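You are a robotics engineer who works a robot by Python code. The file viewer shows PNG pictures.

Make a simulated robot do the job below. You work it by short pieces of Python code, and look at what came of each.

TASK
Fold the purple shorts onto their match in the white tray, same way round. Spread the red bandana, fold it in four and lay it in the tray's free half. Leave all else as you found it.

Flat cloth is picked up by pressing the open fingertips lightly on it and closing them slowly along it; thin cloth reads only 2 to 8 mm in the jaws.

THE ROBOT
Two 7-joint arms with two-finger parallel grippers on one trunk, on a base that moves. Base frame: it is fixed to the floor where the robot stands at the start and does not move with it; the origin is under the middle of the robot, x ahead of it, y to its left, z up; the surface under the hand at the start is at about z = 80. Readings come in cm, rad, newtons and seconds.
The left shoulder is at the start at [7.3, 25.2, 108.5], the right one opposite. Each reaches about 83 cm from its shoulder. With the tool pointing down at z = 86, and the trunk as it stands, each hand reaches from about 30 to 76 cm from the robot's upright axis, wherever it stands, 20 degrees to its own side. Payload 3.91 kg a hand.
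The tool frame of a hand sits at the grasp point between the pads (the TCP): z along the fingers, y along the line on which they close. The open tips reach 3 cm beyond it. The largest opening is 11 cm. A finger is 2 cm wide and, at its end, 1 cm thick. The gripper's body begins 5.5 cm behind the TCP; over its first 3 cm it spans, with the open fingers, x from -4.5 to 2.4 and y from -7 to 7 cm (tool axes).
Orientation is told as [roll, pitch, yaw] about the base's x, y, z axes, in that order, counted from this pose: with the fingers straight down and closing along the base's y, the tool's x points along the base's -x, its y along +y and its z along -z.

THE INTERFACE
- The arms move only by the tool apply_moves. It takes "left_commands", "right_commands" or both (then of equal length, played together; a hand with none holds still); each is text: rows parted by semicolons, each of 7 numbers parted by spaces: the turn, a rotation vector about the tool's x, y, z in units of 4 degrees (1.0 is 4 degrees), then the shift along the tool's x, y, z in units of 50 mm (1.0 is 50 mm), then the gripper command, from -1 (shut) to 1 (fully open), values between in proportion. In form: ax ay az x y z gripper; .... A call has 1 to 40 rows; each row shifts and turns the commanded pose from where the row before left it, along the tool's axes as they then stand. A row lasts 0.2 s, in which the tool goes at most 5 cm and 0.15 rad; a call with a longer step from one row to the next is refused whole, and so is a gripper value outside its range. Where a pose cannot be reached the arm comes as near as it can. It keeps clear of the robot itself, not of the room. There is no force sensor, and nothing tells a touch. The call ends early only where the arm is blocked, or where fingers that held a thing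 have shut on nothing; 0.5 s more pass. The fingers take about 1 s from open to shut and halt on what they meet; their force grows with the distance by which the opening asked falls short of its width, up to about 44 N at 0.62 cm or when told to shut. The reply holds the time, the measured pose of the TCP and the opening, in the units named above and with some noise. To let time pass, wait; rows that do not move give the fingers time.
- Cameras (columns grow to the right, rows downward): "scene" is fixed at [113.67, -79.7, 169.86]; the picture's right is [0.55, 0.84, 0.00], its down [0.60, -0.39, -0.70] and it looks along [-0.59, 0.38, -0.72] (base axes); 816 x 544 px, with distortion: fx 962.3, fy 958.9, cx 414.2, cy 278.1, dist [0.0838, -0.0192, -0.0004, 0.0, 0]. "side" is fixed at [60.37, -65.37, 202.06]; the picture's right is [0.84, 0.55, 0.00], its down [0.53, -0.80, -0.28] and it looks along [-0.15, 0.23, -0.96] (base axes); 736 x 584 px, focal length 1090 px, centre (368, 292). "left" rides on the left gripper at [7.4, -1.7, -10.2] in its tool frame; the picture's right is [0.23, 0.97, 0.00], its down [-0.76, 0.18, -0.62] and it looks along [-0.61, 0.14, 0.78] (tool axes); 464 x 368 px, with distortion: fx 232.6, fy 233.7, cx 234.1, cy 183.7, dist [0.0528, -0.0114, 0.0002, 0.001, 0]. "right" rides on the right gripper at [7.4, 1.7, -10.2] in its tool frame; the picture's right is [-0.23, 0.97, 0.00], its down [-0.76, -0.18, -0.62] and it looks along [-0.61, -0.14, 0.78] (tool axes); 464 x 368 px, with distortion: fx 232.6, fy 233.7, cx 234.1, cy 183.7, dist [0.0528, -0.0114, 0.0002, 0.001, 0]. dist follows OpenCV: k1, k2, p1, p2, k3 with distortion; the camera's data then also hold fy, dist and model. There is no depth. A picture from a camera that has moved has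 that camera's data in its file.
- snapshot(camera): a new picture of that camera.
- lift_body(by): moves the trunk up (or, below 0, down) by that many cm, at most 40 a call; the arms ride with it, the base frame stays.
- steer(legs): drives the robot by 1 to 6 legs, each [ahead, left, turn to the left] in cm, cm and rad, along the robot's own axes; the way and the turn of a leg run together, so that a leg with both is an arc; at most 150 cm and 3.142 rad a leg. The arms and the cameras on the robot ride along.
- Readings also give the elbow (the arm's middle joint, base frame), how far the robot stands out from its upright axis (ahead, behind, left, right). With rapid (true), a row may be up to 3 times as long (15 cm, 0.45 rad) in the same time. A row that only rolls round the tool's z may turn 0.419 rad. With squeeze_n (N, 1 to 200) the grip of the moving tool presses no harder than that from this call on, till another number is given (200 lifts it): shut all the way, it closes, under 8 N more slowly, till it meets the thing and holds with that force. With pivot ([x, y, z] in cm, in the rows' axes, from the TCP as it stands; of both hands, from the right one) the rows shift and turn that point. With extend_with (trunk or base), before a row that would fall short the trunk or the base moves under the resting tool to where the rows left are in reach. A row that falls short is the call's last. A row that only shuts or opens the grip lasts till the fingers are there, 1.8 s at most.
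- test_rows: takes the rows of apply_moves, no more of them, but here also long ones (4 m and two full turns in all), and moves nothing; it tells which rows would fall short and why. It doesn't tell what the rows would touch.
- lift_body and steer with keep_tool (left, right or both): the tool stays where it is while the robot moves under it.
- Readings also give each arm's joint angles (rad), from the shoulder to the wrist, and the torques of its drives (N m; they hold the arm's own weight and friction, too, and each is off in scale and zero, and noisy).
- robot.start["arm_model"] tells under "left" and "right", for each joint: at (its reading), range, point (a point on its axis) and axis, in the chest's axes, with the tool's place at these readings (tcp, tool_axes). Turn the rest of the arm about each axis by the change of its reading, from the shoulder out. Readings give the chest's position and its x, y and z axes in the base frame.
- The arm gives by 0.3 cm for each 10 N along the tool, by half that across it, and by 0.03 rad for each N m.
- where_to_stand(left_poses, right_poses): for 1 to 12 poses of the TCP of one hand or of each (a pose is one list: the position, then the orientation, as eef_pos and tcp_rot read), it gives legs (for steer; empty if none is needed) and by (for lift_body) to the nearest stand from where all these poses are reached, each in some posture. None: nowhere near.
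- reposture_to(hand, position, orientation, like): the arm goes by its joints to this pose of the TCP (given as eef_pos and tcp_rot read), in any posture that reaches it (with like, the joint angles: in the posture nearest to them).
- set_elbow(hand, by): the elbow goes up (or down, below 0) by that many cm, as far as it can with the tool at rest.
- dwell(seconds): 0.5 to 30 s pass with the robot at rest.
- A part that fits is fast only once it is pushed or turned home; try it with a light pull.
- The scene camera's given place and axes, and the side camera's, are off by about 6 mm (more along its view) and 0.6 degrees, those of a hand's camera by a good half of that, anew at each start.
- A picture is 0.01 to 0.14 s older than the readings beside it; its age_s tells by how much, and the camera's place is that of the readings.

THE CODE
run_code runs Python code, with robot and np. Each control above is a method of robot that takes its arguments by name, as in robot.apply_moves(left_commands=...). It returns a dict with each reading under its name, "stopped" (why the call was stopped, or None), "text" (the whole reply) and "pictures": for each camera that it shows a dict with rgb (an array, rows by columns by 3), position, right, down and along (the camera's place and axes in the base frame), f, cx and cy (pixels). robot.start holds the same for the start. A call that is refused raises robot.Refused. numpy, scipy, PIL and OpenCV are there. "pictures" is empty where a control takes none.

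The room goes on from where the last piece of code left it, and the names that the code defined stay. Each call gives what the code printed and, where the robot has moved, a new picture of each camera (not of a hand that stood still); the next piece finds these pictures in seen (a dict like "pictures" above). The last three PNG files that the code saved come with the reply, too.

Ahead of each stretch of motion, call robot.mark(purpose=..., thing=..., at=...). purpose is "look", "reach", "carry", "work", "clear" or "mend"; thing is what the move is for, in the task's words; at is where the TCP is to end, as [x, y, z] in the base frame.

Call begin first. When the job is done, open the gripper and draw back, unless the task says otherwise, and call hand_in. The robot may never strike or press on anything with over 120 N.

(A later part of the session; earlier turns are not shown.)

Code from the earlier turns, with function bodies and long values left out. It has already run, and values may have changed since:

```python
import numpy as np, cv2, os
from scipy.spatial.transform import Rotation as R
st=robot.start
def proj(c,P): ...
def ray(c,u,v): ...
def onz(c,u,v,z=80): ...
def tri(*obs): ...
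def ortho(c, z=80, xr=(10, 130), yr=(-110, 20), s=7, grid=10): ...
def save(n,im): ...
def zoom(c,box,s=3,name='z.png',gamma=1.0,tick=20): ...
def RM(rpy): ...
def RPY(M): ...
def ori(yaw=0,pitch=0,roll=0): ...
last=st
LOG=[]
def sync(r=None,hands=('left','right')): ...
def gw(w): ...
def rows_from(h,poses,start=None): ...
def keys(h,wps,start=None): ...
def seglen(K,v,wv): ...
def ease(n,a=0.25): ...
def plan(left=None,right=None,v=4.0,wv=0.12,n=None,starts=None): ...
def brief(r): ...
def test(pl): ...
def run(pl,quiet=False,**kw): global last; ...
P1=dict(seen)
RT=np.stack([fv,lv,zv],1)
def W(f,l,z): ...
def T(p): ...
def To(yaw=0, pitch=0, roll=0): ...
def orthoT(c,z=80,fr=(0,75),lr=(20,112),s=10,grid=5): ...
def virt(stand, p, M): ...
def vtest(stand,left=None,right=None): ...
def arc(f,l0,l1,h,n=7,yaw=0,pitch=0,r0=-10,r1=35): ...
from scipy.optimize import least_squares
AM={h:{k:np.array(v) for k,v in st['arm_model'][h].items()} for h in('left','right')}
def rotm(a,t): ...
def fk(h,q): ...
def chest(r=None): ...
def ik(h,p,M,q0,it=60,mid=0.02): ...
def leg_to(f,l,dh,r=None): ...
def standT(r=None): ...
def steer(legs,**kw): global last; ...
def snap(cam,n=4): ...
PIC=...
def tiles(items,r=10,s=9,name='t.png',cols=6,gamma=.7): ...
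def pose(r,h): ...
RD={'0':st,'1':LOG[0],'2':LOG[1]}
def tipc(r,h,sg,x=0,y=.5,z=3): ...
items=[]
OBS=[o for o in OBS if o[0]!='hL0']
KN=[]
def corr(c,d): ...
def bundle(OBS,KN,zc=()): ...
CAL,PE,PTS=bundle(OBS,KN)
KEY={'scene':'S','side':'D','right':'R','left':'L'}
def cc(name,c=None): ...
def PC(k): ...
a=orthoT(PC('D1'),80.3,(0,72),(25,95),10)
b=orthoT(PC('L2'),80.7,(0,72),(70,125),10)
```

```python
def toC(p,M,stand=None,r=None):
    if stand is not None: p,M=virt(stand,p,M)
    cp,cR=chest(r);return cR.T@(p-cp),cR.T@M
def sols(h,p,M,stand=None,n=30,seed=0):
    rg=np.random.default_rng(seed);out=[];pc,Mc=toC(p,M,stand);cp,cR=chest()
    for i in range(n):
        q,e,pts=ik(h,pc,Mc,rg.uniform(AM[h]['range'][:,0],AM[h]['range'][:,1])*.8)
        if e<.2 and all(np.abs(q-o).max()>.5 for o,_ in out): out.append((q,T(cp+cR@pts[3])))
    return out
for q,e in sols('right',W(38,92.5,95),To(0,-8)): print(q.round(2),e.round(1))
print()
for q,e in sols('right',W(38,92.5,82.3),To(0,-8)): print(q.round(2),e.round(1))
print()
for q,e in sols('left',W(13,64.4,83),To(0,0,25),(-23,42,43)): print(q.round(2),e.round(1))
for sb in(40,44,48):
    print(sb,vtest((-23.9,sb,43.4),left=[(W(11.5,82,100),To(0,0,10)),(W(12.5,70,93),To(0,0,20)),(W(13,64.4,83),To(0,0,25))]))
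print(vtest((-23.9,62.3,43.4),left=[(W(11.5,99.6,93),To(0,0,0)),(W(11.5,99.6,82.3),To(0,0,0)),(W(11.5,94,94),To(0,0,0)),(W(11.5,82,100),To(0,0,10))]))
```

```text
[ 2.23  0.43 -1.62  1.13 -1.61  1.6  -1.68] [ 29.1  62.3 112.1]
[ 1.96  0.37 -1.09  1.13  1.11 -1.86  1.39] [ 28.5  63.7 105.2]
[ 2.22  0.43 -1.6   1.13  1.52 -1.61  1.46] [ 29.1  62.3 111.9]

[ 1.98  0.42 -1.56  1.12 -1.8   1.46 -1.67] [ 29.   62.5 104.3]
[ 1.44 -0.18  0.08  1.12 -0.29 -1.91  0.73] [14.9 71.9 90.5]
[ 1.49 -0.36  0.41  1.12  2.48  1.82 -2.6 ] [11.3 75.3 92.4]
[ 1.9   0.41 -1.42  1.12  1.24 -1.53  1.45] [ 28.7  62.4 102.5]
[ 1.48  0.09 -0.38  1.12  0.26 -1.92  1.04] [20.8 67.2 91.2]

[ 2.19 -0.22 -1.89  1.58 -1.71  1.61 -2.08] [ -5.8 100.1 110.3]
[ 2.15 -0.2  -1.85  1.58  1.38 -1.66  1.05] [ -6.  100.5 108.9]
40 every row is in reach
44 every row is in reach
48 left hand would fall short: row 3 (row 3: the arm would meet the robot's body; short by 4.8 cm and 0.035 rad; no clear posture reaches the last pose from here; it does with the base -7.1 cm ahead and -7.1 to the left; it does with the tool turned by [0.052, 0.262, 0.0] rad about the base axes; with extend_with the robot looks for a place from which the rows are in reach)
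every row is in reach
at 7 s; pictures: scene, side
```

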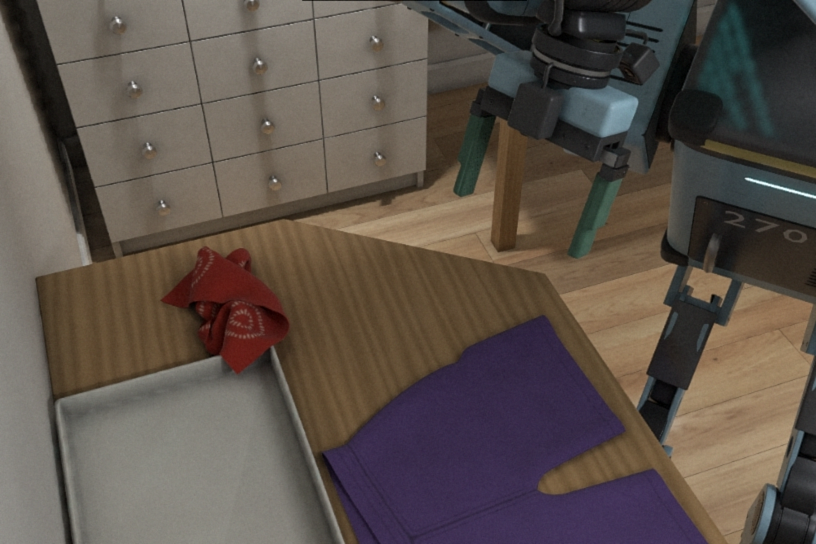

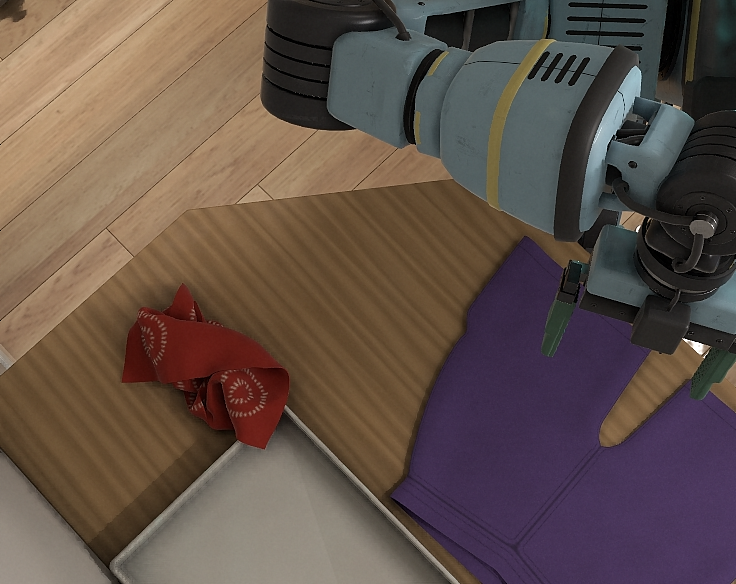

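```python
def jpath(h,q1,n=9):
    q0=np.array(last[h+'_joint angles']);cp,cR=chest()
    for t in np.linspace(0,1,n):
        p,M,pts,_=fk(h,q0+(np.array(q1)-q0)*t);print(' tcp',T(cp+cR@p).round(0),'wrist',T(cp+cR@pts[5]).round(0),'elb',T(cp+cR@pts[3]).round(0))
jpath('right',[2.22,0.43,-1.6,1.13,1.52,-1.61,1.46])
ss=sols('left',W(11.5,99.6,94),To(0,0))
for q,e in ss: print(q.round(2),e.round(1))
q=[q for q,e in ss if q[4]>0.8 and q[5]<0][0];print(q);jpath('left',q)
for h,l,y,ro in(('left',79,-90,-20),('right',64.5,90,20)):
    print(h)
    for q,e in sols(h,W(22.5,l,82.5),To(y,0,ro),(-22,76,0)): print(q.round(2))
```

```text
tcp [ 24.  74. 119.] wrist [ 18.  71. 137.] elb [ 26.  43. 127.]
 tcp [ 34.  65. 120.] wrist [ 28.  61. 138.] elb [ 24.  34. 124.]
 tcp [ 41.  56. 116.] wrist [ 36.  51. 134.] elb [ 23.  28. 118.]
 tcp [ 46.  52. 108.] wrist [ 43.  45. 125.] elb [ 23.  26. 111.]
 tcp [47. 55. 98.] wrist [ 48.  47. 115.] elb [ 26.  29. 104.]
 tcp [46. 65. 92.] wrist [ 50.  56. 108.] elb [ 28.  36. 100.]
 tcp [43. 76. 89.] wrist [ 48.  70. 106.] elb [ 31.  45. 100.]
 tcp [39. 86. 91.] wrist [ 43.  83. 109.] elb [ 31.  55. 104.]
 tcp [38. 92. 95.] wrist [ 36.  92. 114.] elb [ 29.  62. 112.]
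[ 2.25  0.28 -1.62  1.57 -1.44  1.56 -2.62] [-16.6 112.4 112.9]
[ 2.23  0.28 -1.6   1.57  1.69 -1.58  0.53] [-16.5 112.5 112.5]
[ 2.23264794  0.28215674 -1.60007946  1.56687527  1.69013259 -1.57638855
  0.52655677]
 tcp [ -1. 103. 119.] wrist [ -6.  99. 137.] elb [-29. 115. 123.]
 tcp [  3.  93. 118.] wrist [ -3.  99. 134.] elb [-27. 115. 122.]
 tcp [  6.  85. 122.] wrist [ -1. 100. 132.] elb [-26. 115. 121.]
 tcp [ 11.  84. 128.] wrist [  2. 100. 129.] elb [-24. 115. 120.]
 tcp [ 18.  88. 130.] wrist [  4. 101. 126.] elb [-22. 114. 119.]
 tcp [ 25.  95. 125.] wrist [  6. 101. 123.] elb [-21. 114. 117.]
 tcp [ 26. 101. 113.] wrist [  8. 100. 120.] elb [-19. 114. 116.]
 tcp [ 21. 102. 101.] wrist [ 10. 100. 116.] elb [-18. 113. 114.]
 tcp [ 11. 100.  94.] wrist [ 12. 100. 113.] elb [-17. 112. 112.]
left
[ 1.14  0.16 -0.65  1.94  0.85 -1.97 -0.52]
[ 1.5   0.45 -1.11  1.94 -1.94  1.56  2.87]
[ 1.69  0.51 -1.33  1.94  1.31 -1.38 -0.21]
right
[-0.72  2.51  0.92  2.03 -1.4   0.72  2.79]
[ 1.5   0.7  -1.1   2.03 -1.83  1.49  2.76]
[-0.8   2.47  1.02  2.03  1.69 -0.8  -0.33]
[ 1.63  0.74 -1.26  2.03  1.37 -1.38 -0.36]
[ 2.42  0.63 -2.22  2.03 -1.4   0.72  2.79]
[ 1.24  0.53 -0.75  2.03  1.15 -1.77 -0.48]
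at 7 s; pictures: none, as the robot has not moved
```

```python
def fl(a): return [float(x) for x in a]
def repost(h,p,M,like):
    global last
    r=robot.reposture_to(hand=h,position=fl(p),orientation=fl(RPY(M)),like=fl(like));last=r;LOG.append(r);sync(r,(h,));brief(r)
    if r['stopped']: print(r['text'])
    return r
robot.mark(purpose='reach',thing='purple shorts, hem corner',at=fl(W(11.5,99.6,94)))
try:
    r=repost('left',W(11.5,99.6,94),To(0,0),[2.23,0.28,-1.6,1.57,1.69,-1.58,0.53])
except robot.Refused as e: print('refused',e)
else:
    if not r['stopped']:
        robot.mark(purpose='reach',thing='purple shorts, waist corner',at=fl(W(38,92.5,94)))
        r=repost('right',W(38,92.5,94),To(0,0),[2.2,0.43,-1.6,1.0,1.52,-1.61,1.46])
```

```text
t 12.9 stopped: None base [65.96, 10.43, -1.023] chest [68.7, 5.63, 109.48]
  left [95.06, -31.95, 94.02] [   0.3    0.  -102.1] w 11.0 err [0. 0. 0.] q [2.243, 0.279, -1.611, 1.569, 1.695, -1.571, 0.529] elb [113.39, -7.2, 112.7]
  right [67.63, -38.8, 119.03] [  0.1 -21.9 -73.7] w 11.0 err [ 0.07 -0.04  0.  ] q [-0.136, 2.29, 1.419, 1.97, 1.941, -1.752, 1.351] elb [36.43, -34.2, 126.99]
t 19.8 stopped: None base [65.96, 10.43, -1.023] chest [69.08, 5.04, 105.56]
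  left [95.06, -31.94, 94.01] [   0.     0.  -102.1] w 11.0 err [ 0.    0.01 -0.01] q [2.417, 0.279, -1.663, 1.571, 1.826, -1.553, 0.518] elb [113.41, -7.12, 112.79]
  right [81.26, -55.72, 93.7] [   7.6   -1.  -101.7] w 11.0 err [0. 0. 0.] q [-0.833, 2.581, 1.55, 1.262, 1.677, -1.538, 1.456] elb [50.8, -42.5, 109.08]
at 20 s; pictures: scene, right, left, side
```

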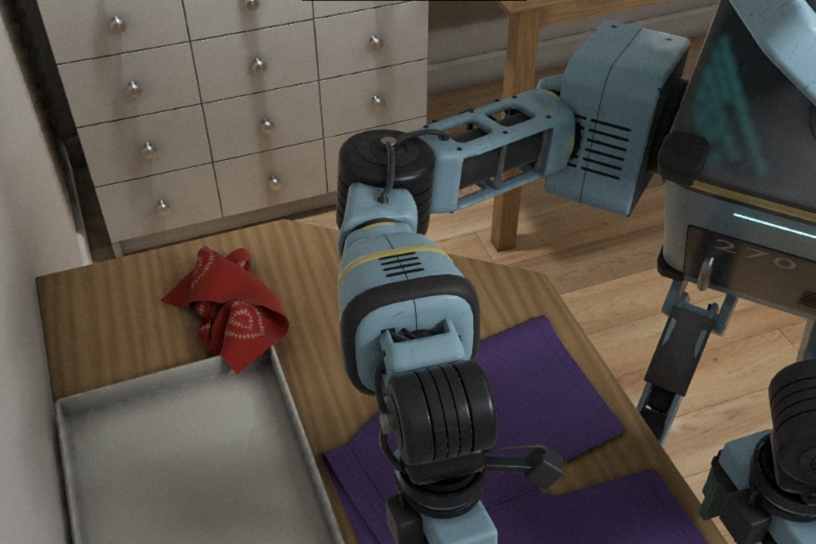

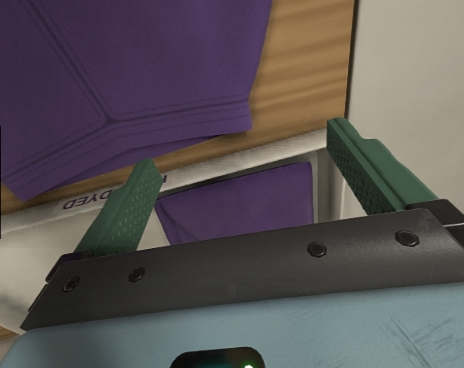

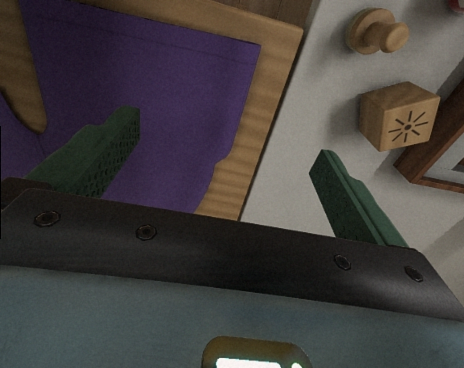

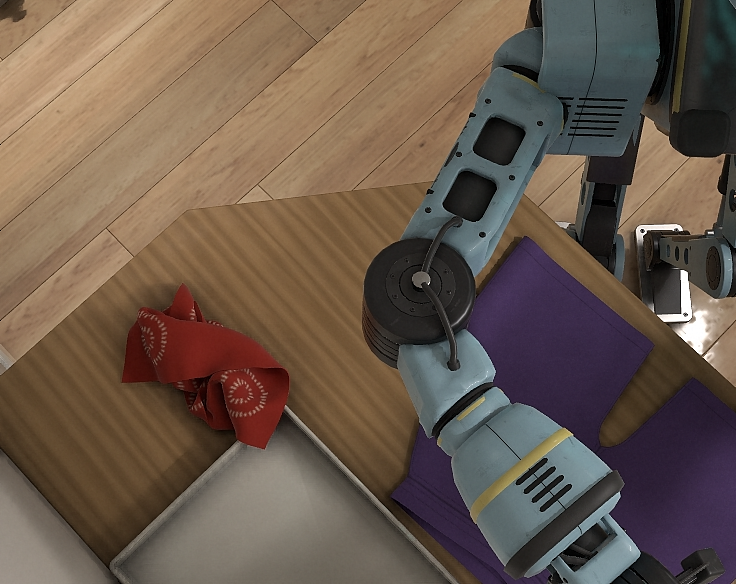

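```python
print(LOG[-1]['text'])
print(T(last['right_eef_pos']))
P3={k:snap(k,4) for k in('right','left')}
a=orthoT(cc('right',P3['right']),80.5,(25,55),(78,108),20,1 and 5);b=orthoT(cc('left',P3['left']),80.3,(0,30),(88,118),20,5);save('o1.png',np.hstack([a,b]))
for pit in(0,-10,-20):
  for ro in(0,10):
    print(pit,ro,robot.test_rows(right_commands=rows_from('right',[(W(37.5,92.5,88),To(0,pit,ro),1),(W(37.5,92.5,82.3),To(0,pit,ro),1)]))['text'])
```

```text
time_s: 19.8
left_eef_pos: [95.06, -31.94, 94.01]
left_tcp_rot: [0.0, 0.0, -1.782]
left_grip_width: 11.0
left_joint angles: [2.417, 0.279, -1.663, 1.571, 1.826, -1.553, 0.518]
left_joint torques: [16.64, 2.14, 7.27, -2.29, -0.08, -0.09, 0.08]
left_elbow: [113.41, -7.12, 112.79]
right_eef_pos: [81.26, -55.72, 93.7]
right_tcp_rot: [0.133, -0.018, -1.775]
right_grip_width: 11.0
right_joint angles: [-0.833, 2.581, 1.55, 1.262, 1.677, -1.538, 1.456]
right_joint torques: [17.59, 0.78, 8.69, -1.78, 0.08, 0.13, 0.0]
right_elbow: [50.8, -42.5, 109.08]
trunk travel left (down, up): [-34.9, 16.6]
robot x, y, heading: [65.96, 10.43, -1.023]
stands out: [70.0, 32.0, 38.0, 47.0]
chest position: [69.08, 5.04, 105.56]
chest axes: [[0.4351, -0.714, -0.5486], [0.8539, 0.5204, 0.0], [0.2855, -0.4685, 0.8361]]
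[37.60748032 91.06911345 93.7       ]
0 0 every row is in reach
0 10 every row is in reach
-10 0 every row is in reach
-10 10 every row is in reach
-20 0 every row is in reach
-20 10 every row is in reach
at 20 s; pictures: scene, side, o1.png
```

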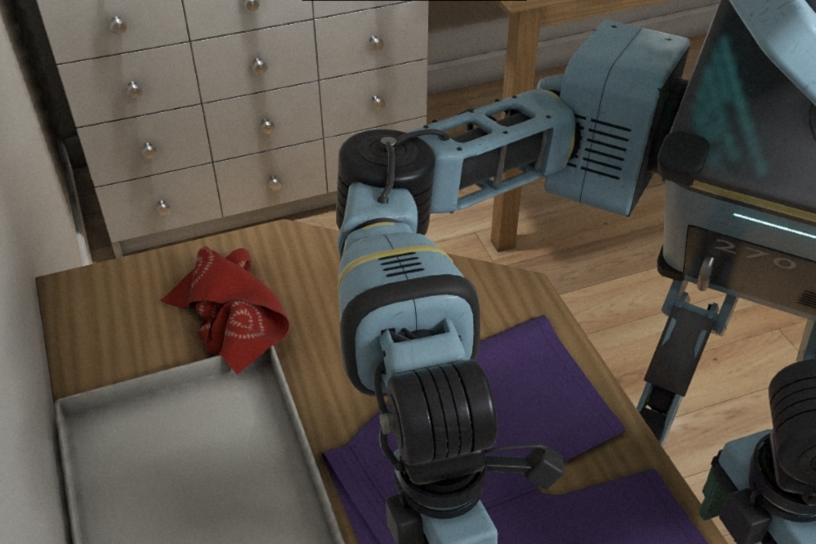

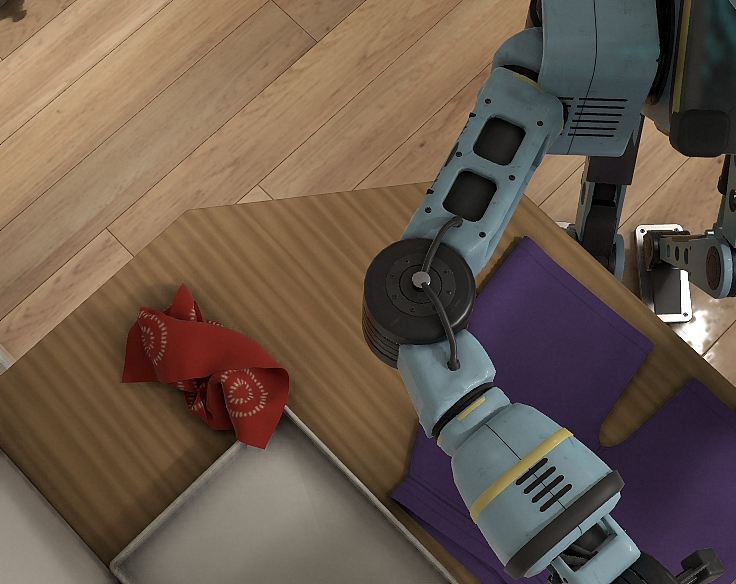

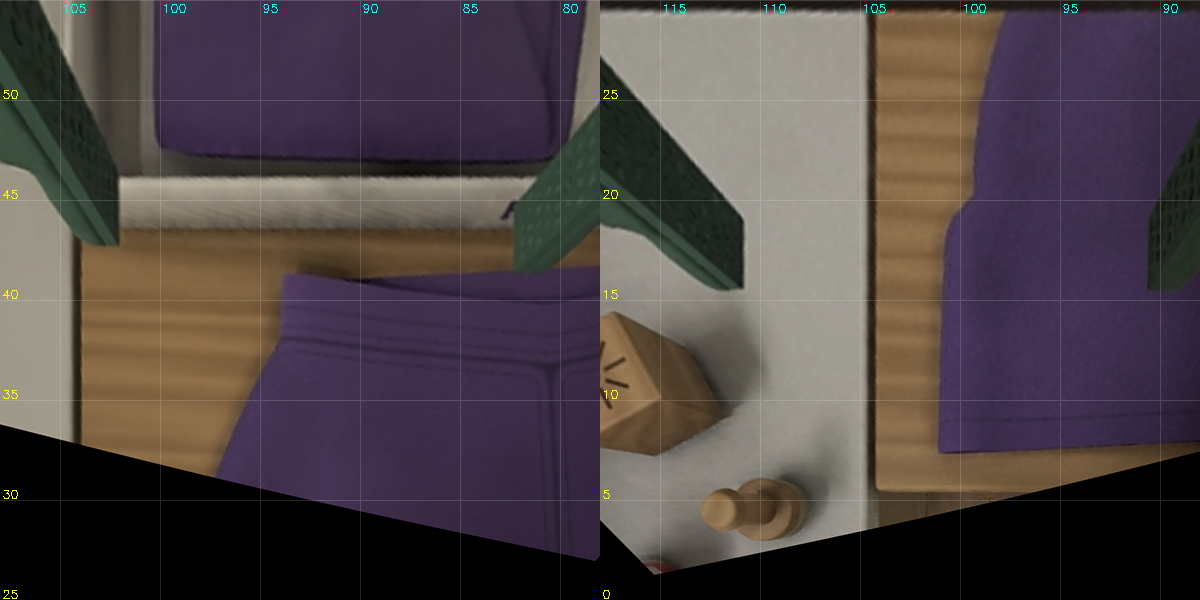

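```python
def track(h,poses,stand=None,q=None):
    q=np.array(last[h+'_joint angles']) if q is None else q
    for p,M in poses:
        q,e,pts=ik(h,*toC(p,M,stand),q);print('  ',T(p).round(1),q.round(2),'err %.2f'%e)
    return q
for pit in(0,-15,-25,-35):
    print(pit);q=track('right',[(W(38,92.5,88),To(0,pit,0)),(W(38,92.5,82.3),To(0,pit,0)),(W(38,89,89),To(0,pit,5)),(W(38,83,92),To(0,pit,10))])
    track('right',[(W(38,83,92),To(0,pit,10)),(W(39,74,83),To(0,pit,25))],(-22,43,43),q)
```

```text
0
   [38.  92.5 88. ] [-0.85  2.53  1.39  1.13  1.74 -1.51  1.42] err 14.09
   [38.  92.5 82.3] [-0.94  2.53  1.37  1.13  1.69 -1.43  1.42] err 14.49
   [38. 89. 89.] [-0.74  2.53  1.25  1.31  1.83 -1.37  1.44] err 2.53
   [38. 83. 92.] [-0.55  2.35  1.1   1.57  1.9  -1.26  1.44] err 0.00
   [38. 83. 92.] [-0.85  2.53  1.48  0.99  1.73 -1.43  1.46] err 29.70
   [39. 74. 83.] [-0.81  2.52  1.15  1.41  1.82 -0.85  1.46] err 0.00
-15
   [38.  92.5 88. ] [-0.84  2.53  1.37  1.32  1.47 -1.49  1.61] err 12.38
   [38.  92.5 82.3] [-0.93  2.53  1.36  1.31  1.4  -1.41  1.64] err 12.90
   [38. 89. 89.] [-0.7   2.53  1.21  1.5   1.56 -1.32  1.64] err 1.75
   [38. 83. 92.] [-0.49  2.36  1.05  1.74  1.61 -1.21  1.64] err 0.00
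   [38. 83. 92.] [-0.85  2.53  1.48  1.17  1.45 -1.42  1.61] err 28.31
   [39. 74. 83.] [-0.78  2.52  1.11  1.57  1.39 -0.83  1.76] err 0.00
-25
   [38.  92.5 88. ] [-0.85  2.53  1.37  1.42  1.28 -1.51  1.73] err 12.28
   [38.  92.5 82.3] [-0.95  2.53  1.36  1.41  1.2  -1.45  1.76] err 12.99
   [38. 89. 89.] [-0.7   2.53  1.21  1.6   1.35 -1.35  1.78] err 1.95
   [38. 83. 92.] [-0.49  2.36  1.04  1.84  1.39 -1.23  1.79] err 0.00
   [38. 83. 92.] [-0.86  2.53  1.48  1.27  1.25 -1.45  1.71] err 28.27
   [39. 74. 83.] [-0.8   2.53  1.12  1.66  1.11 -0.91  1.93] err 0.13
-35
   [38.  92.5 88. ] [-0.88  2.53  1.37  1.51  1.09 -1.58  1.82] err 12.88
   [38.  92.5 82.3] [-0.99  2.53  1.36  1.49  1.   -1.53  1.87] err 13.83
   [38. 89. 89.] [-0.73  2.53  1.22  1.68  1.14 -1.43  1.89] err 2.61
   [38. 83. 92.] [-0.51  2.37  1.04  1.93  1.18 -1.3   1.92] err 0.00
   [38. 83. 92.] [-0.88  2.53  1.48  1.36  1.05 -1.51  1.79] err 28.86
   [39. 74. 83.] [-0.85  2.53  1.15  1.72  0.85 -1.03  2.04] err 0.71
at 20 s; pictures: none, as the robot has not moved
```

```python
def jdev(h,q1,q0=None):
    q0=np.array(last[h+'_joint angles']) if q0 is None else q0;cp,cR=chest()
    ps=np.array([cp+cR@fk(h,q0+(np.array(q1)-q0)*t)[0] for t in np.linspace(0,1,21)])
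    a,b=ps[0],ps[-1];t=np.clip((ps-a)@(b-a)/max((b-a)@(b-a),1e-6),0,1)
    return np.linalg.norm(ps-(a+t[:,None]*(b-a)),axis=1).max(),min(a[2],b[2])-ps[:,2].min(),ps[:,2].min(),(ps@RT)[:,0].max()
for f,l,z in[(38,75,100),(38,65,100),(36,58,100),(34,55,98),(38,60,105),(30,55,100),(36,50,100)]:
    for q0 in([2.0,.8,-1.4,1.8,1.5,-1.5,1.4],[1.5,.8,-.9,1.8,1.3,-1.6,1.4]):
        q,e,pts=ik('right',*toC(W(f,l,z),To(0,0)),q0,mid=0.005)
        print((f,l,z),q.round(2),round(e,2),np.round(jdev('right',q),1))
```

```text
(38, 75, 100) [ 2.4   0.93 -1.49  1.61  1.74 -1.85  1.47] 0.0 [34.6  2.2 91.4 53.1]
(38, 75, 100) [ 2.35  0.93 -1.42  1.61  1.71 -1.88  1.47] 0.0 [34.6  2.1 91.6 53.1]
(38, 65, 100) [ 2.36  1.21 -1.39  1.81  1.74 -1.92  1.4 ] 0.0 [24.4  0.  93.6 51. ]
(38, 65, 100) [ 2.3   1.2  -1.31  1.81  1.73 -1.94  1.4 ] 0.0 [24.2  0.  93.6 50.9]
(36, 58, 100) [ 2.28  1.41 -1.26  1.97  1.78 -1.97  1.36] 0.22 [18.9  0.  93.6 49. ]
(36, 58, 100) [ 2.2   1.41 -1.16  1.97  1.77 -1.97  1.36] 1.0 [18.6  0.  93.6 48.9]
(34, 55, 98) [ 2.13  1.54 -1.13  2.09  1.79 -1.93  1.35] 0.0 [19.8  0.  93.6 47.7]
(34, 55, 98) [ 1.68  1.53 -0.67  2.09  1.78 -1.95  1.35] 0.0 [17.8  0.  93.6 46.9]
(38, 60, 105) [ 2.68  1.29 -1.6   1.79  1.84 -1.97  1.32] 1.53 [21.3  0.  93.6 50.3]
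(38, 60, 105) [ 2.67  1.29 -1.59  1.79  1.83 -1.97  1.32] 1.68 [21.3  0.  93.6 50.3]
(30, 55, 100) [ 2.17  1.55 -1.08  2.2   1.89 -1.97  1.48] 0.57 [20.   0.  93.6 46.1]
(30, 55, 100) [ 1.76  1.54 -0.66  2.2   1.89 -1.97  1.48] 1.38 [18.1  0.  93.6 45.3]
(36, 50, 100) [ 2.    1.64 -0.96  2.01  1.79 -1.97  1.17] 0.75 [18.5  0.  93.6 47.5]
(36, 50, 100) [ 1.27  1.77 -0.35  2.01  1.87 -1.82  1.13] 0.0 [14.8  0.  93.6 45.8]
at 20 s; pictures: none, as the robot has not moved
```

```python
pv,Mv=W(37,57,96),To(0,-5,10)
q,e,pts=ik('right',*toC(pv,Mv),[1.9,1.4,-.95,1.8,1.7,-1.8,1.35],mid=0.0)
print(q.round(2),e,jdev('right',q))
if e<.3 and jdev('right',q)[0]<19 and q[0]>1.5:
    robot.mark(purpose='mend',thing='right arm posture, short of the purple shorts waist corner',at=fl(pv))
    r=repost('right',pv,Mv,q)
```

```text
[ 1.85  1.59 -0.94  2.07  1.71 -1.66  1.25] 4.594060417887883e-14 (np.float64(19.172041675561434), np.float64(0.0), np.float64(93.61901005737474), np.float64(48.732658365708716))
at 20 s; pictures: none, as the robot has not moved
```

```python
pv,Mv=W(38,55,96),To(0,-5,8)
q,e,pts=ik('right',*toC(pv,Mv),[1.6,1.5,-.65,2.0,1.7,-1.7,1.3],mid=0.0)
print(q.round(2),e,jdev('right',q))
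if e<.3 and jdev('right',q)[0]<18.5 and q[0]>1.4:
    robot.mark(purpose='mend',thing='right arm posture, short of the purple shorts waist corner',at=fl(pv))
    r=repost('right',pv,Mv,q)
```

```text
[ 1.56  1.64 -0.67  2.04  1.72 -1.66  1.19] 3.7113768281703626e-14 (np.float64(17.62363854959778), np.float64(0.0), np.float64(93.61901005737474), np.float64(48.37062885352736))
t 23.4 stopped: None base [65.96, 10.43, -1.023] chest [68.72, 5.58, 109.23]
  left [95.06, -31.97, 94.02] [   0.     0.  -102.1] w 11.0 err [ 0.   -0.02  0.  ] q [2.255, 0.281, -1.616, 1.569, 1.707, -1.566, 0.525] elb [113.49, -7.2, 112.71]
  right [46.02, -48.6, 95.96] [   8.    -4.9 -102. ] w 11.0 err [0. 0. 0.] q [-0.73, 1.52, 1.489, 2.054, 1.632, -1.609, 1.19] elb [20.31, -27.5, 108.41]
at 23 s; pictures: scene, right, side
```

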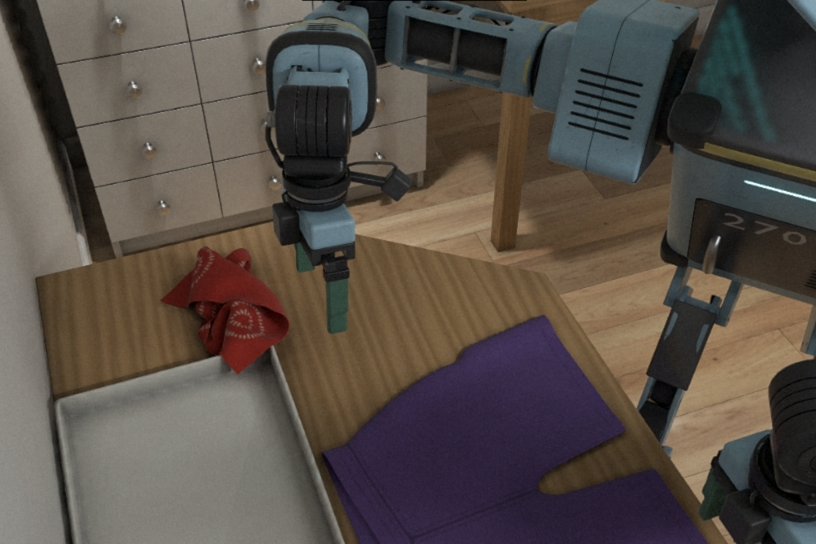

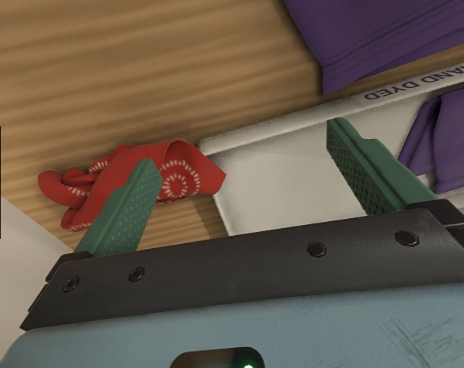

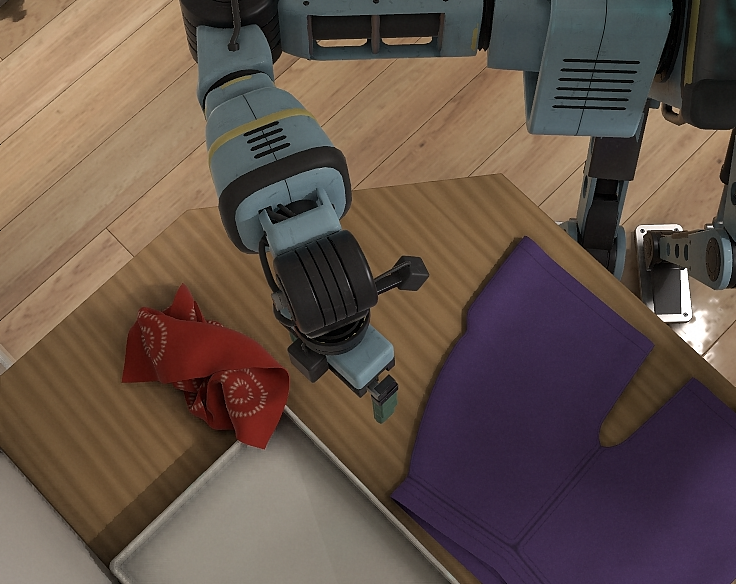

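```python
P4={'right':snap('right',3),'scene':seen['scene'],'side':seen['side']};RD['4']=last
pv,Mv=W(38,61,96),To(0,-5,8)
q,e,pts=ik('right',*toC(pv,Mv),[2.2,1.4,-1.45,2.0,1.65,-1.6,1.2],mid=0.0)
print(q.round(2),e,jdev('right',q))
if e<.3 and jdev('right',q)[0]<10:
    robot.mark(purpose='mend',thing='right arm posture, short of the purple shorts waist corner',at=fl(pv))
    r=repost('right',pv,Mv,q)
```

```text
[ 2.2   1.45 -1.46  2.02  1.62 -1.59  1.32] 9.647275634720038e-14 (np.float64(1.7184344904801907), np.float64(1.6090916278684517), np.float64(94.33385999725432), np.float64(38.0007238460468))
t 29.9 stopped: None base [65.96, 10.43, -1.023] chest [68.69, 5.6, 109.52]
  left [95.05, -31.97, 94.0] [   0.     0.  -102.1] w 11.0 err [-0.01 -0.02 -0.02] q [2.248, 0.281, -1.62, 1.567, 1.703, -1.562, 0.525] elb [113.39, -7.19, 112.9]
  right [51.81, -49.87, 95.97] [   8.1   -4.8 -101.7] w 11.0 err [0. 0. 0.] q [-0.73, 1.688, 1.44, 2.014, 1.632, -1.552, 1.307] elb [23.6, -31.6, 110.11]
at 30 s; pictures: scene, right, side
```

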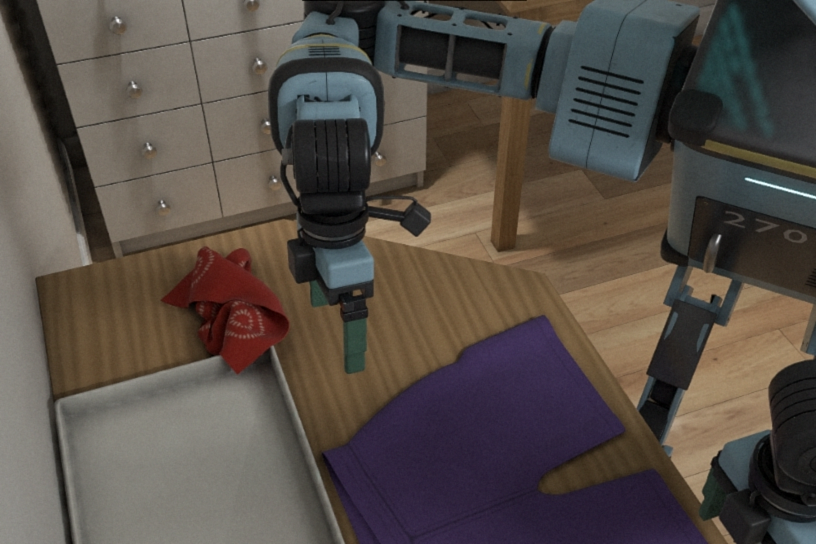

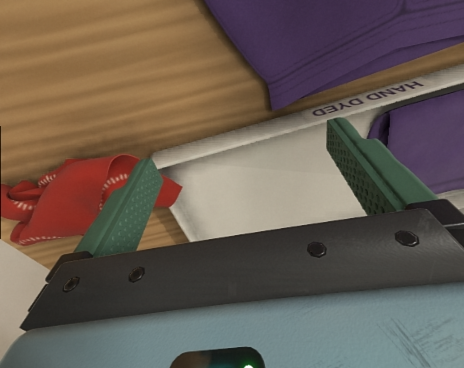

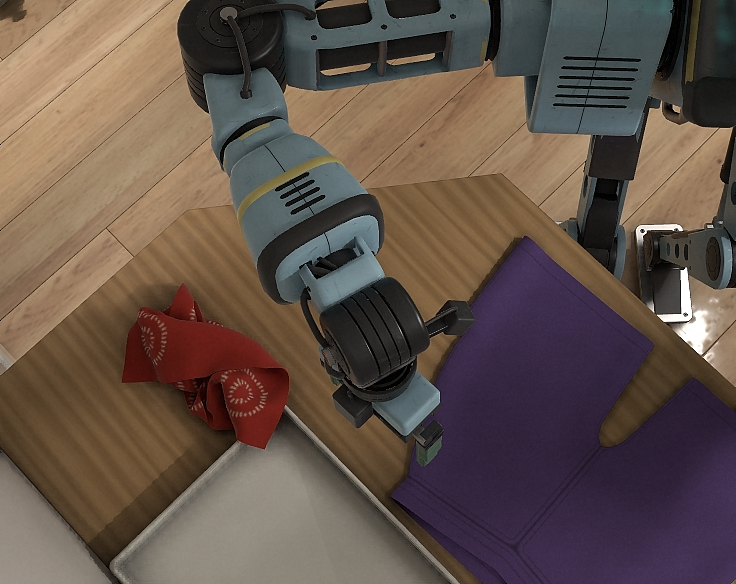

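```python
print(LOG[-1]['text'])
def sim(h,poses,q=None,stand=None,every=3):
    q=np.array(last[h+'_joint angles']) if q is None else q;cp,cR=chest()
    for i,(p,M,g) in enumerate(poses):
        q,e,pts=ik(h,*toC(p,M,stand),q,it=16,mid=0)
        if i%every==0 or i==len(poses)-1: print('  ',T(p).round(1),q.round(2),'err %.2f'%e,'elb',T(cp+cR@pts[3]).round(1))
    return q
def simelb(h,q,by):
    cp,cR=chest();p,M,pts,_=fk(h,q);z0=(cR@pts[3])[2]
    for i in range(400):
        P,N,pts,ax=fk(h,q);J=np.vstack([np.cross(ax,P-pts).T/30,ax.T]);n=np.linalg.svd(J)[2][-1]
        dz=(cR@(fk(h,q+1e-3*n)[2][3]-pts[3]))[2];q=q+0.02*n*np.sign(dz*by);q,e,pts=ik(h,p,M,q,it=3,mid=0)
        if abs((cR@pts[3])[2]-z0)>abs(by):break
    print('elbow',q.round(2),T(cp+cR@pts[3]).round(1));return q
pl=plan(right=[(W(36,49,93),To(0,-20,5))]);q=sim('right',pl['right'])
q=simelb('right',q,-10)
pl2=plan(right=[(W(38,92.5,91),To(0,-5,0))],starts={'right':dict(p=W(36,49,93),R=To(0,-20,5),g=1)});q=sim('right',pl2['right'],q,every=2)
print(robot.test_rows(right_commands=rows_from('right',[(W(38,99,94),To(0,0,0),1)]))['text'])
```

```text
time_s: 29.9
left_eef_pos: [95.05, -31.97, 94.0]
left_tcp_rot: [0.0, 0.0, -1.782]
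left_grip_width: 11.0
left_joint angles: [2.248, 0.281, -1.62, 1.567, 1.703, -1.562, 0.525]
left_joint torques: [16.88, 1.69, 7.53, -1.45, -0.08, -0.08, 0.07]
left_elbow: [113.39, -7.19, 112.9]
right_eef_pos: [51.81, -49.87, 95.97]
right_tcp_rot: [0.141, -0.084, -1.775]
right_grip_width: 11.0
right_joint angles: [-0.73, 1.688, 1.44, 2.014, 1.632, -1.552, 1.307]
right_joint torques: [8.39, 5.6, 8.86, -1.78, 0.08, 0.14, -0.01]
right_elbow: [23.6, -31.6, 110.11]
trunk travel left (down, up): [-34.6, 16.8]
robot x, y, heading: [65.96, 10.43, -1.023]
stands out: [57.0, 31.0, 38.0, 65.0]
chest position: [68.69, 5.6, 109.52]
chest axes: [[0.4469, -0.7333, -0.5123], [0.8539, 0.5204, 0.0], [0.2666, -0.4375, 0.8588]]
   [37.6 58.7 95.4] [-0.73  1.61  1.44  2.09  1.57 -1.55  1.3 ] err 0.00 elb [ 24.6  27.6 109.4]
   [36. 49. 93.] [-0.74  1.24  1.43  2.33  1.31 -1.52  1.17] err 0.00 elb [ 15.7  20.2 105.8]
elbow [ 0.06  1.09  0.86  2.33  1.17 -1.86  1.05] [16.6 23.7 95.8]
   [36.1 50.4 92.9] [ 0.08  1.14  0.8   2.32  1.18 -1.84  1.1 ] err 0.00 elb [17.8 23.9 96.9]
   [36.3 55.5 92.7] [ 0.17  1.39  0.55  2.28  1.26 -1.68  1.32] err 0.00 elb [ 22.   25.4 103.3]
   [36.7 63.1 92.4] [ 0.05  1.96  0.38  2.16  1.51 -1.2   1.56] err 0.00 elb [ 26.1  32.9 119.2]
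   [37.  70.8 92. ] [-0.2   2.24  0.55  1.98  1.68 -1.07  1.61] err 0.00 elb [ 28.1  42.1 123. ]
   [37.4 78.4 91.6] [-0.37  2.46  0.67  1.75  1.84 -1.06  1.56] err 0.00 elb [ 28.8  50.2 123.1]
   [37.7 86.  91.3] [-0.64  2.53  0.98  1.45  1.83 -1.24  1.52] err 3.41 elb [ 30.3  54.9 118. ]
   [37.9 91.1 91.1] [-0.88  2.53  1.34  1.22  1.66 -1.46  1.48] err 11.28 elb [ 31.2  56.3 112.2]
   [38.  92.5 91. ] [-0.94  2.53  1.45  1.16  1.59 -1.52  1.47] err 14.42 elb [ 31.3  56.4 110.7]
right hand would fall short: row 1 (row 1: joint 2 at its end (1 is at the shoulder); short by 10.7 cm and 0.035 rad; another posture of the arm reaches the last pose; with extend_with the robot looks for a place from which the rows are in reach)
at 30 s; pictures: scene, side
```

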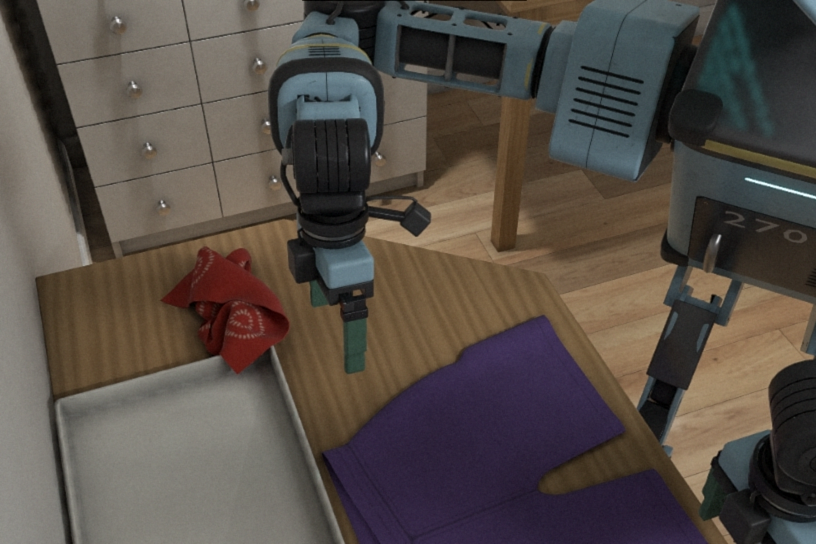

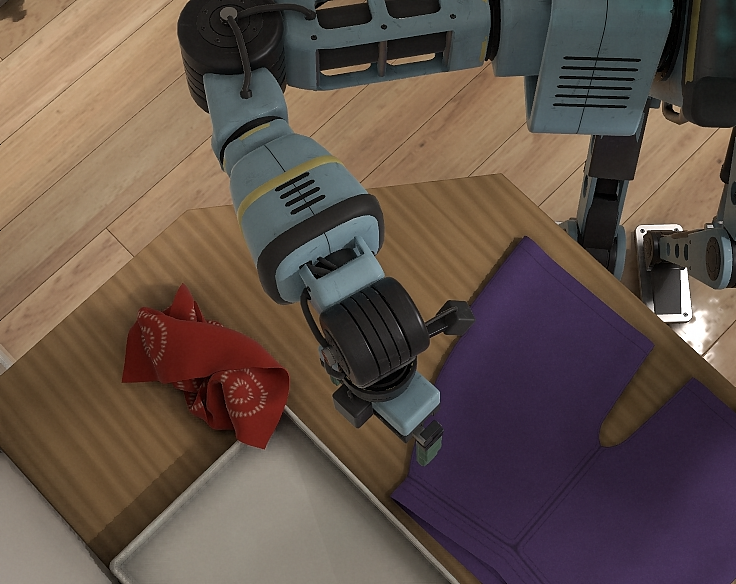

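```python
def jdev2(h,q1):
    q0=np.array(last[h+'_joint angles']);cp,cR=chest();ts=np.linspace(0,1,21)
    ps=np.array([cp+cR@fk(h,q0+(np.array(q1)-q0)*t)[0] for t in ts])
    return round(np.linalg.norm(ps-(ps[0]+ts[:,None]*(ps[-1]-ps[0])),axis=1).max(),1)
for l,z in((74,97),(78,97),(82,96),(92.5,94),(97,96)):
  for q0 in([2.3,.9,-1.55,1.6,1.6,-1.6,1.4],[2.0,.9,-1.2,1.6,1.5,-1.7,1.4]):
    q,e,pts=ik('right',*toC(W(38,l,z),To(0,-5,0)),q0,mid=0.0);print(l,q.round(2),round(e,2),np.round(jdev('right',q),1),jdev2('right',q))
```

```text
74 [ 2.29  0.99 -1.59  1.75  1.6  -1.68  1.5 ] 0.0 [ 7.5  6.6 89.4 40.2] 11.8
74 [ 2.03  0.97 -1.24  1.75  1.48 -1.83  1.5 ] 0.0 [ 8.7  6.3 89.7 40.7] 13.5
78 [ 2.28  0.88 -1.6   1.64  1.6  -1.67  1.52] 0.0 [ 8.7  8.3 87.6 40.7] 14.1
78 [ 2.04  0.85 -1.26  1.64  1.46 -1.83  1.51] 0.0 [10.   8.1 87.8 41.3] 16.0
82 [ 2.26  0.76 -1.6   1.52  1.59 -1.64  1.52] 0.0 [10.7 10.7 85.3 41.3] 16.5
82 [ 2.04  0.74 -1.28  1.52  1.42 -1.81  1.5 ] 0.0 [11.6 10.6 85.4 42. ] 18.6
92.5 [ 2.21  0.42 -1.62  1.1   1.57 -1.59  1.43] 0.0 [17.9 16.3 77.7 43. ] 24.3
92.5 [ 2.07  0.41 -1.33  1.1   1.35 -1.74  1.41] 0.0 [18.5 16.4 77.6 44. ] 26.7
97 [ 2.23  0.23 -1.61  0.79  1.58 -1.62  1.32] 0.0 [22.2 22.2 73.8 44. ] 29.3
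97 [ 2.13  0.22 -1.34  0.79  1.33 -1.73  1.3 ] 0.0 [22.6 22.2 73.7 45.2] 31.5
at 30 s; pictures: none, as the robot has not moved
```

```python
pv,Mv=W(38,77,105),To(0,-10,5)
q,e,pts=ik('right',*toC(pv,Mv),[2.45,.9,-1.6,1.7,1.6,-1.7,1.5],mid=0.0);d=jdev('right',q);print(q.round(2),e,d,jdev2('right',q))
if e<.3 and d[0]<12 and d[1]<4.3:
    robot.mark(purpose='mend',thing='right arm posture, short of the purple shorts waist corner',at=fl(pv))
    r=repost('right',pv,Mv,q)
```

```text
[ 2.45  0.92 -1.59  1.69  1.64 -1.7   1.51] 5.532412591611107e-15 (np.float64(7.168943542537484), np.float64(3.9826069513147218), np.float64(91.98084303920278), np.float64(40.78796499983256)) 13.2
t 37.4 stopped: None base [65.96, 10.43, -1.023] chest [68.7, 5.6, 109.5]
  left [95.06, -31.98, 94.0] [   0.     0.  -102.1] w 11.0 err [ 0.   -0.03 -0.02] q [2.248, 0.281, -1.62, 1.567, 1.705, -1.562, 0.525] elb [113.51, -7.21, 112.9]
  right [67.52, -53.22, 105.0] [   5.2  -10.1 -102. ] w 11.0 err [0. 0. 0.] q [-0.387, 2.269, 1.127, 1.684, 1.808, -1.494, 1.48] elb [38.01, -38.01, 121.6]
at 37 s; pictures: scene, right, side
```

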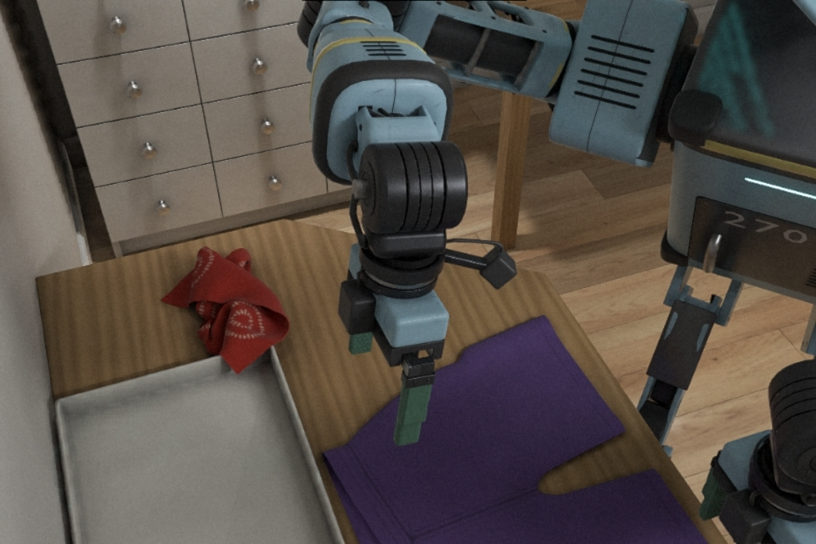

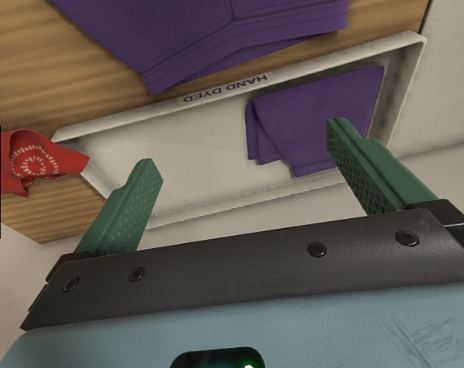

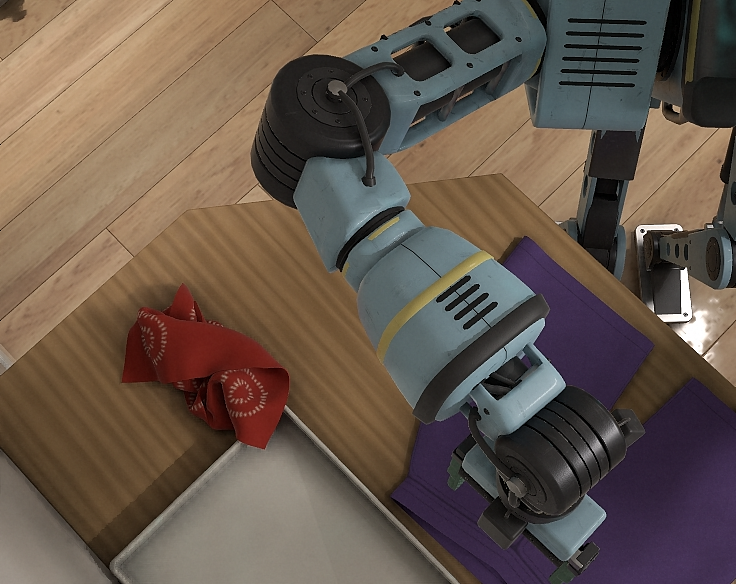

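```python
import time
P5={'right':seen['right'],'scene':seen['scene'],'side':seen['side']};RD['5']=last
def tr(h,wps):
    r=robot.test_rows(**{h+'_commands':rows_from(h,[(p,M,1) for p,M in wps])});return r['text']
END=[(W(38,92.5,92),To(0,-5,0)),(W(38,99,92),To(0,-5,0))]
t0=time.time()
for via in [[(W(30,45,92),To(0,-20,0))],[(W(20,45,90),To(0,-30,0))],[(W(15,50,88),To(0,-30,20))],[(W(25,35,90),To(0,-20,0)),(W(15,45,88),To(0,-20,20))],
            [(W(36,49,105),To(0,-10,0)),(W(20,45,88),To(0,-10,0))],[(W(30,45,90),To(0,-10,0)),(W(25,50,110),To(0,-70,0))],[(W(25,40,100),To(0,-80,0)),(W(40,55,100),To(0,-80,30))]]:
    print([T(p).round(0).tolist() for p,M in via],tr('right',via+END)[:200])
print(time.time()-t0)
print(robot.test_rows(right_commands=rows_from('right',[(W(38,92.5,92),To(0,-5,0),1)])).keys())
```

```text
[[30.0, 45.0, 92.0]] right hand would fall short: row 1, 2, 3 (row 1: joint 4 at its end (1 is at the shoulder); short by 1.2 cm and 0.017 rad; another posture of the arm reaches the last pose; with extend_with the robot 
[[20.0, 45.0, 90.0]] right hand would fall short: row 1, 2, 3 (row 1: joint 4 at its end (1 is at the shoulder); short by 18.3 cm and 0.175 rad; another posture of the arm reaches the last pose; with extend_with the robot
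[[15.0, 50.0, 88.0]] right hand would fall short: row 1, 2, 3 (row 1: joint 4 at its end (1 is at the shoulder); short by 20.8 cm and 0.227 rad; another posture of the arm reaches the last pose; with extend_with the robot
[[25.0, 35.0, 90.0], [15.0, 45.0, 88.0]] right hand would fall short: row 1, 2, 3, 4 (row 1: joint 4 at its end (1 is at the shoulder); short by 15.2 cm and 0.052 rad; another posture of the arm reaches the last pose; with extend_with the ro
[[36.0, 49.0, 105.0], [20.0, 45.0, 88.0]] right hand would fall short: row 2, 3, 4 (row 2: joint 4 at its end (1 is at the shoulder); short by 10.3 cm and 0.0 rad; another posture of the arm reaches the last pose; with extend_with the robot l
[[30.0, 45.0, 90.0], [25.0, 50.0, 110.0]] right hand would fall short: row 2, 3, 4 (row 2: joint 4 at its end (1 is at the shoulder); short by 18.8 cm and 0.925 rad; another posture of the arm reaches the last pose; with extend_with the robot
[[25.0, 40.0, 100.0], [40.0, 55.0, 100.0]] right hand would fall short: row 1, 2, 3, 4 (row 1: joint 4 at its end (1 is at the shoulder); short by 22.5 cm and 0.698 rad; another posture of the arm reaches the last pose; with extend_with the ro
1.974320650100708
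dict_keys(['stopped', 'text', 'right hand would fall short', 'pictures'])
at 37 s; pictures: scene, side
```

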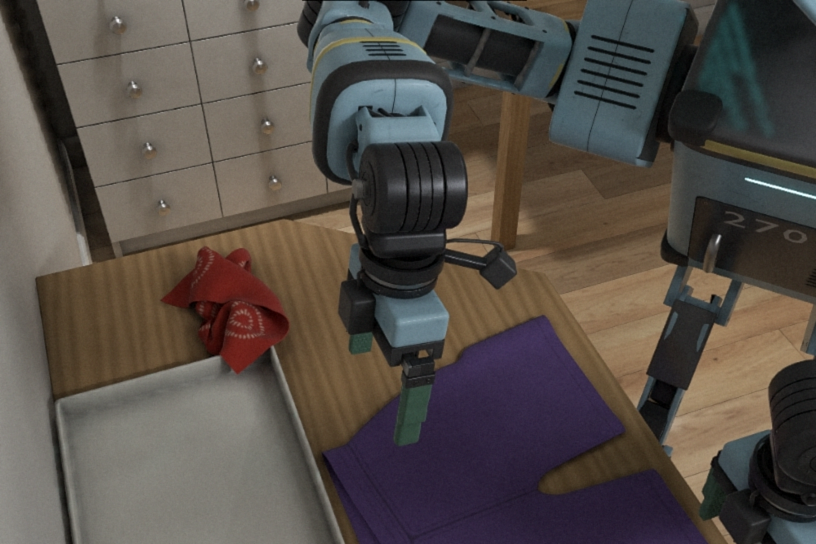

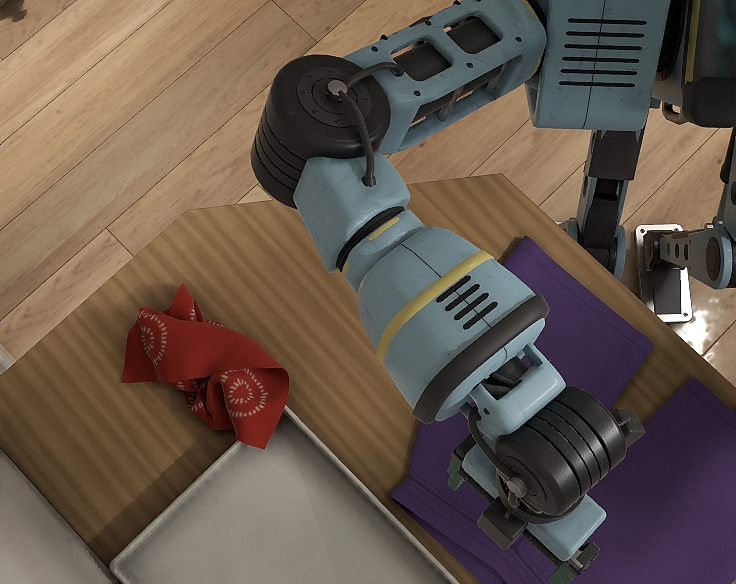

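```python
zoom(P4['scene'],(600,100,816,544),2,'a.png',.6);zoom(P4['side'],(520,0,736,340),3,'b.png',.6);zoom(P1['scene'],(280,0,580,280),3,'c.png',.6)
```

```text
at 37 s; pictures: a.png, b.png, c.png
```

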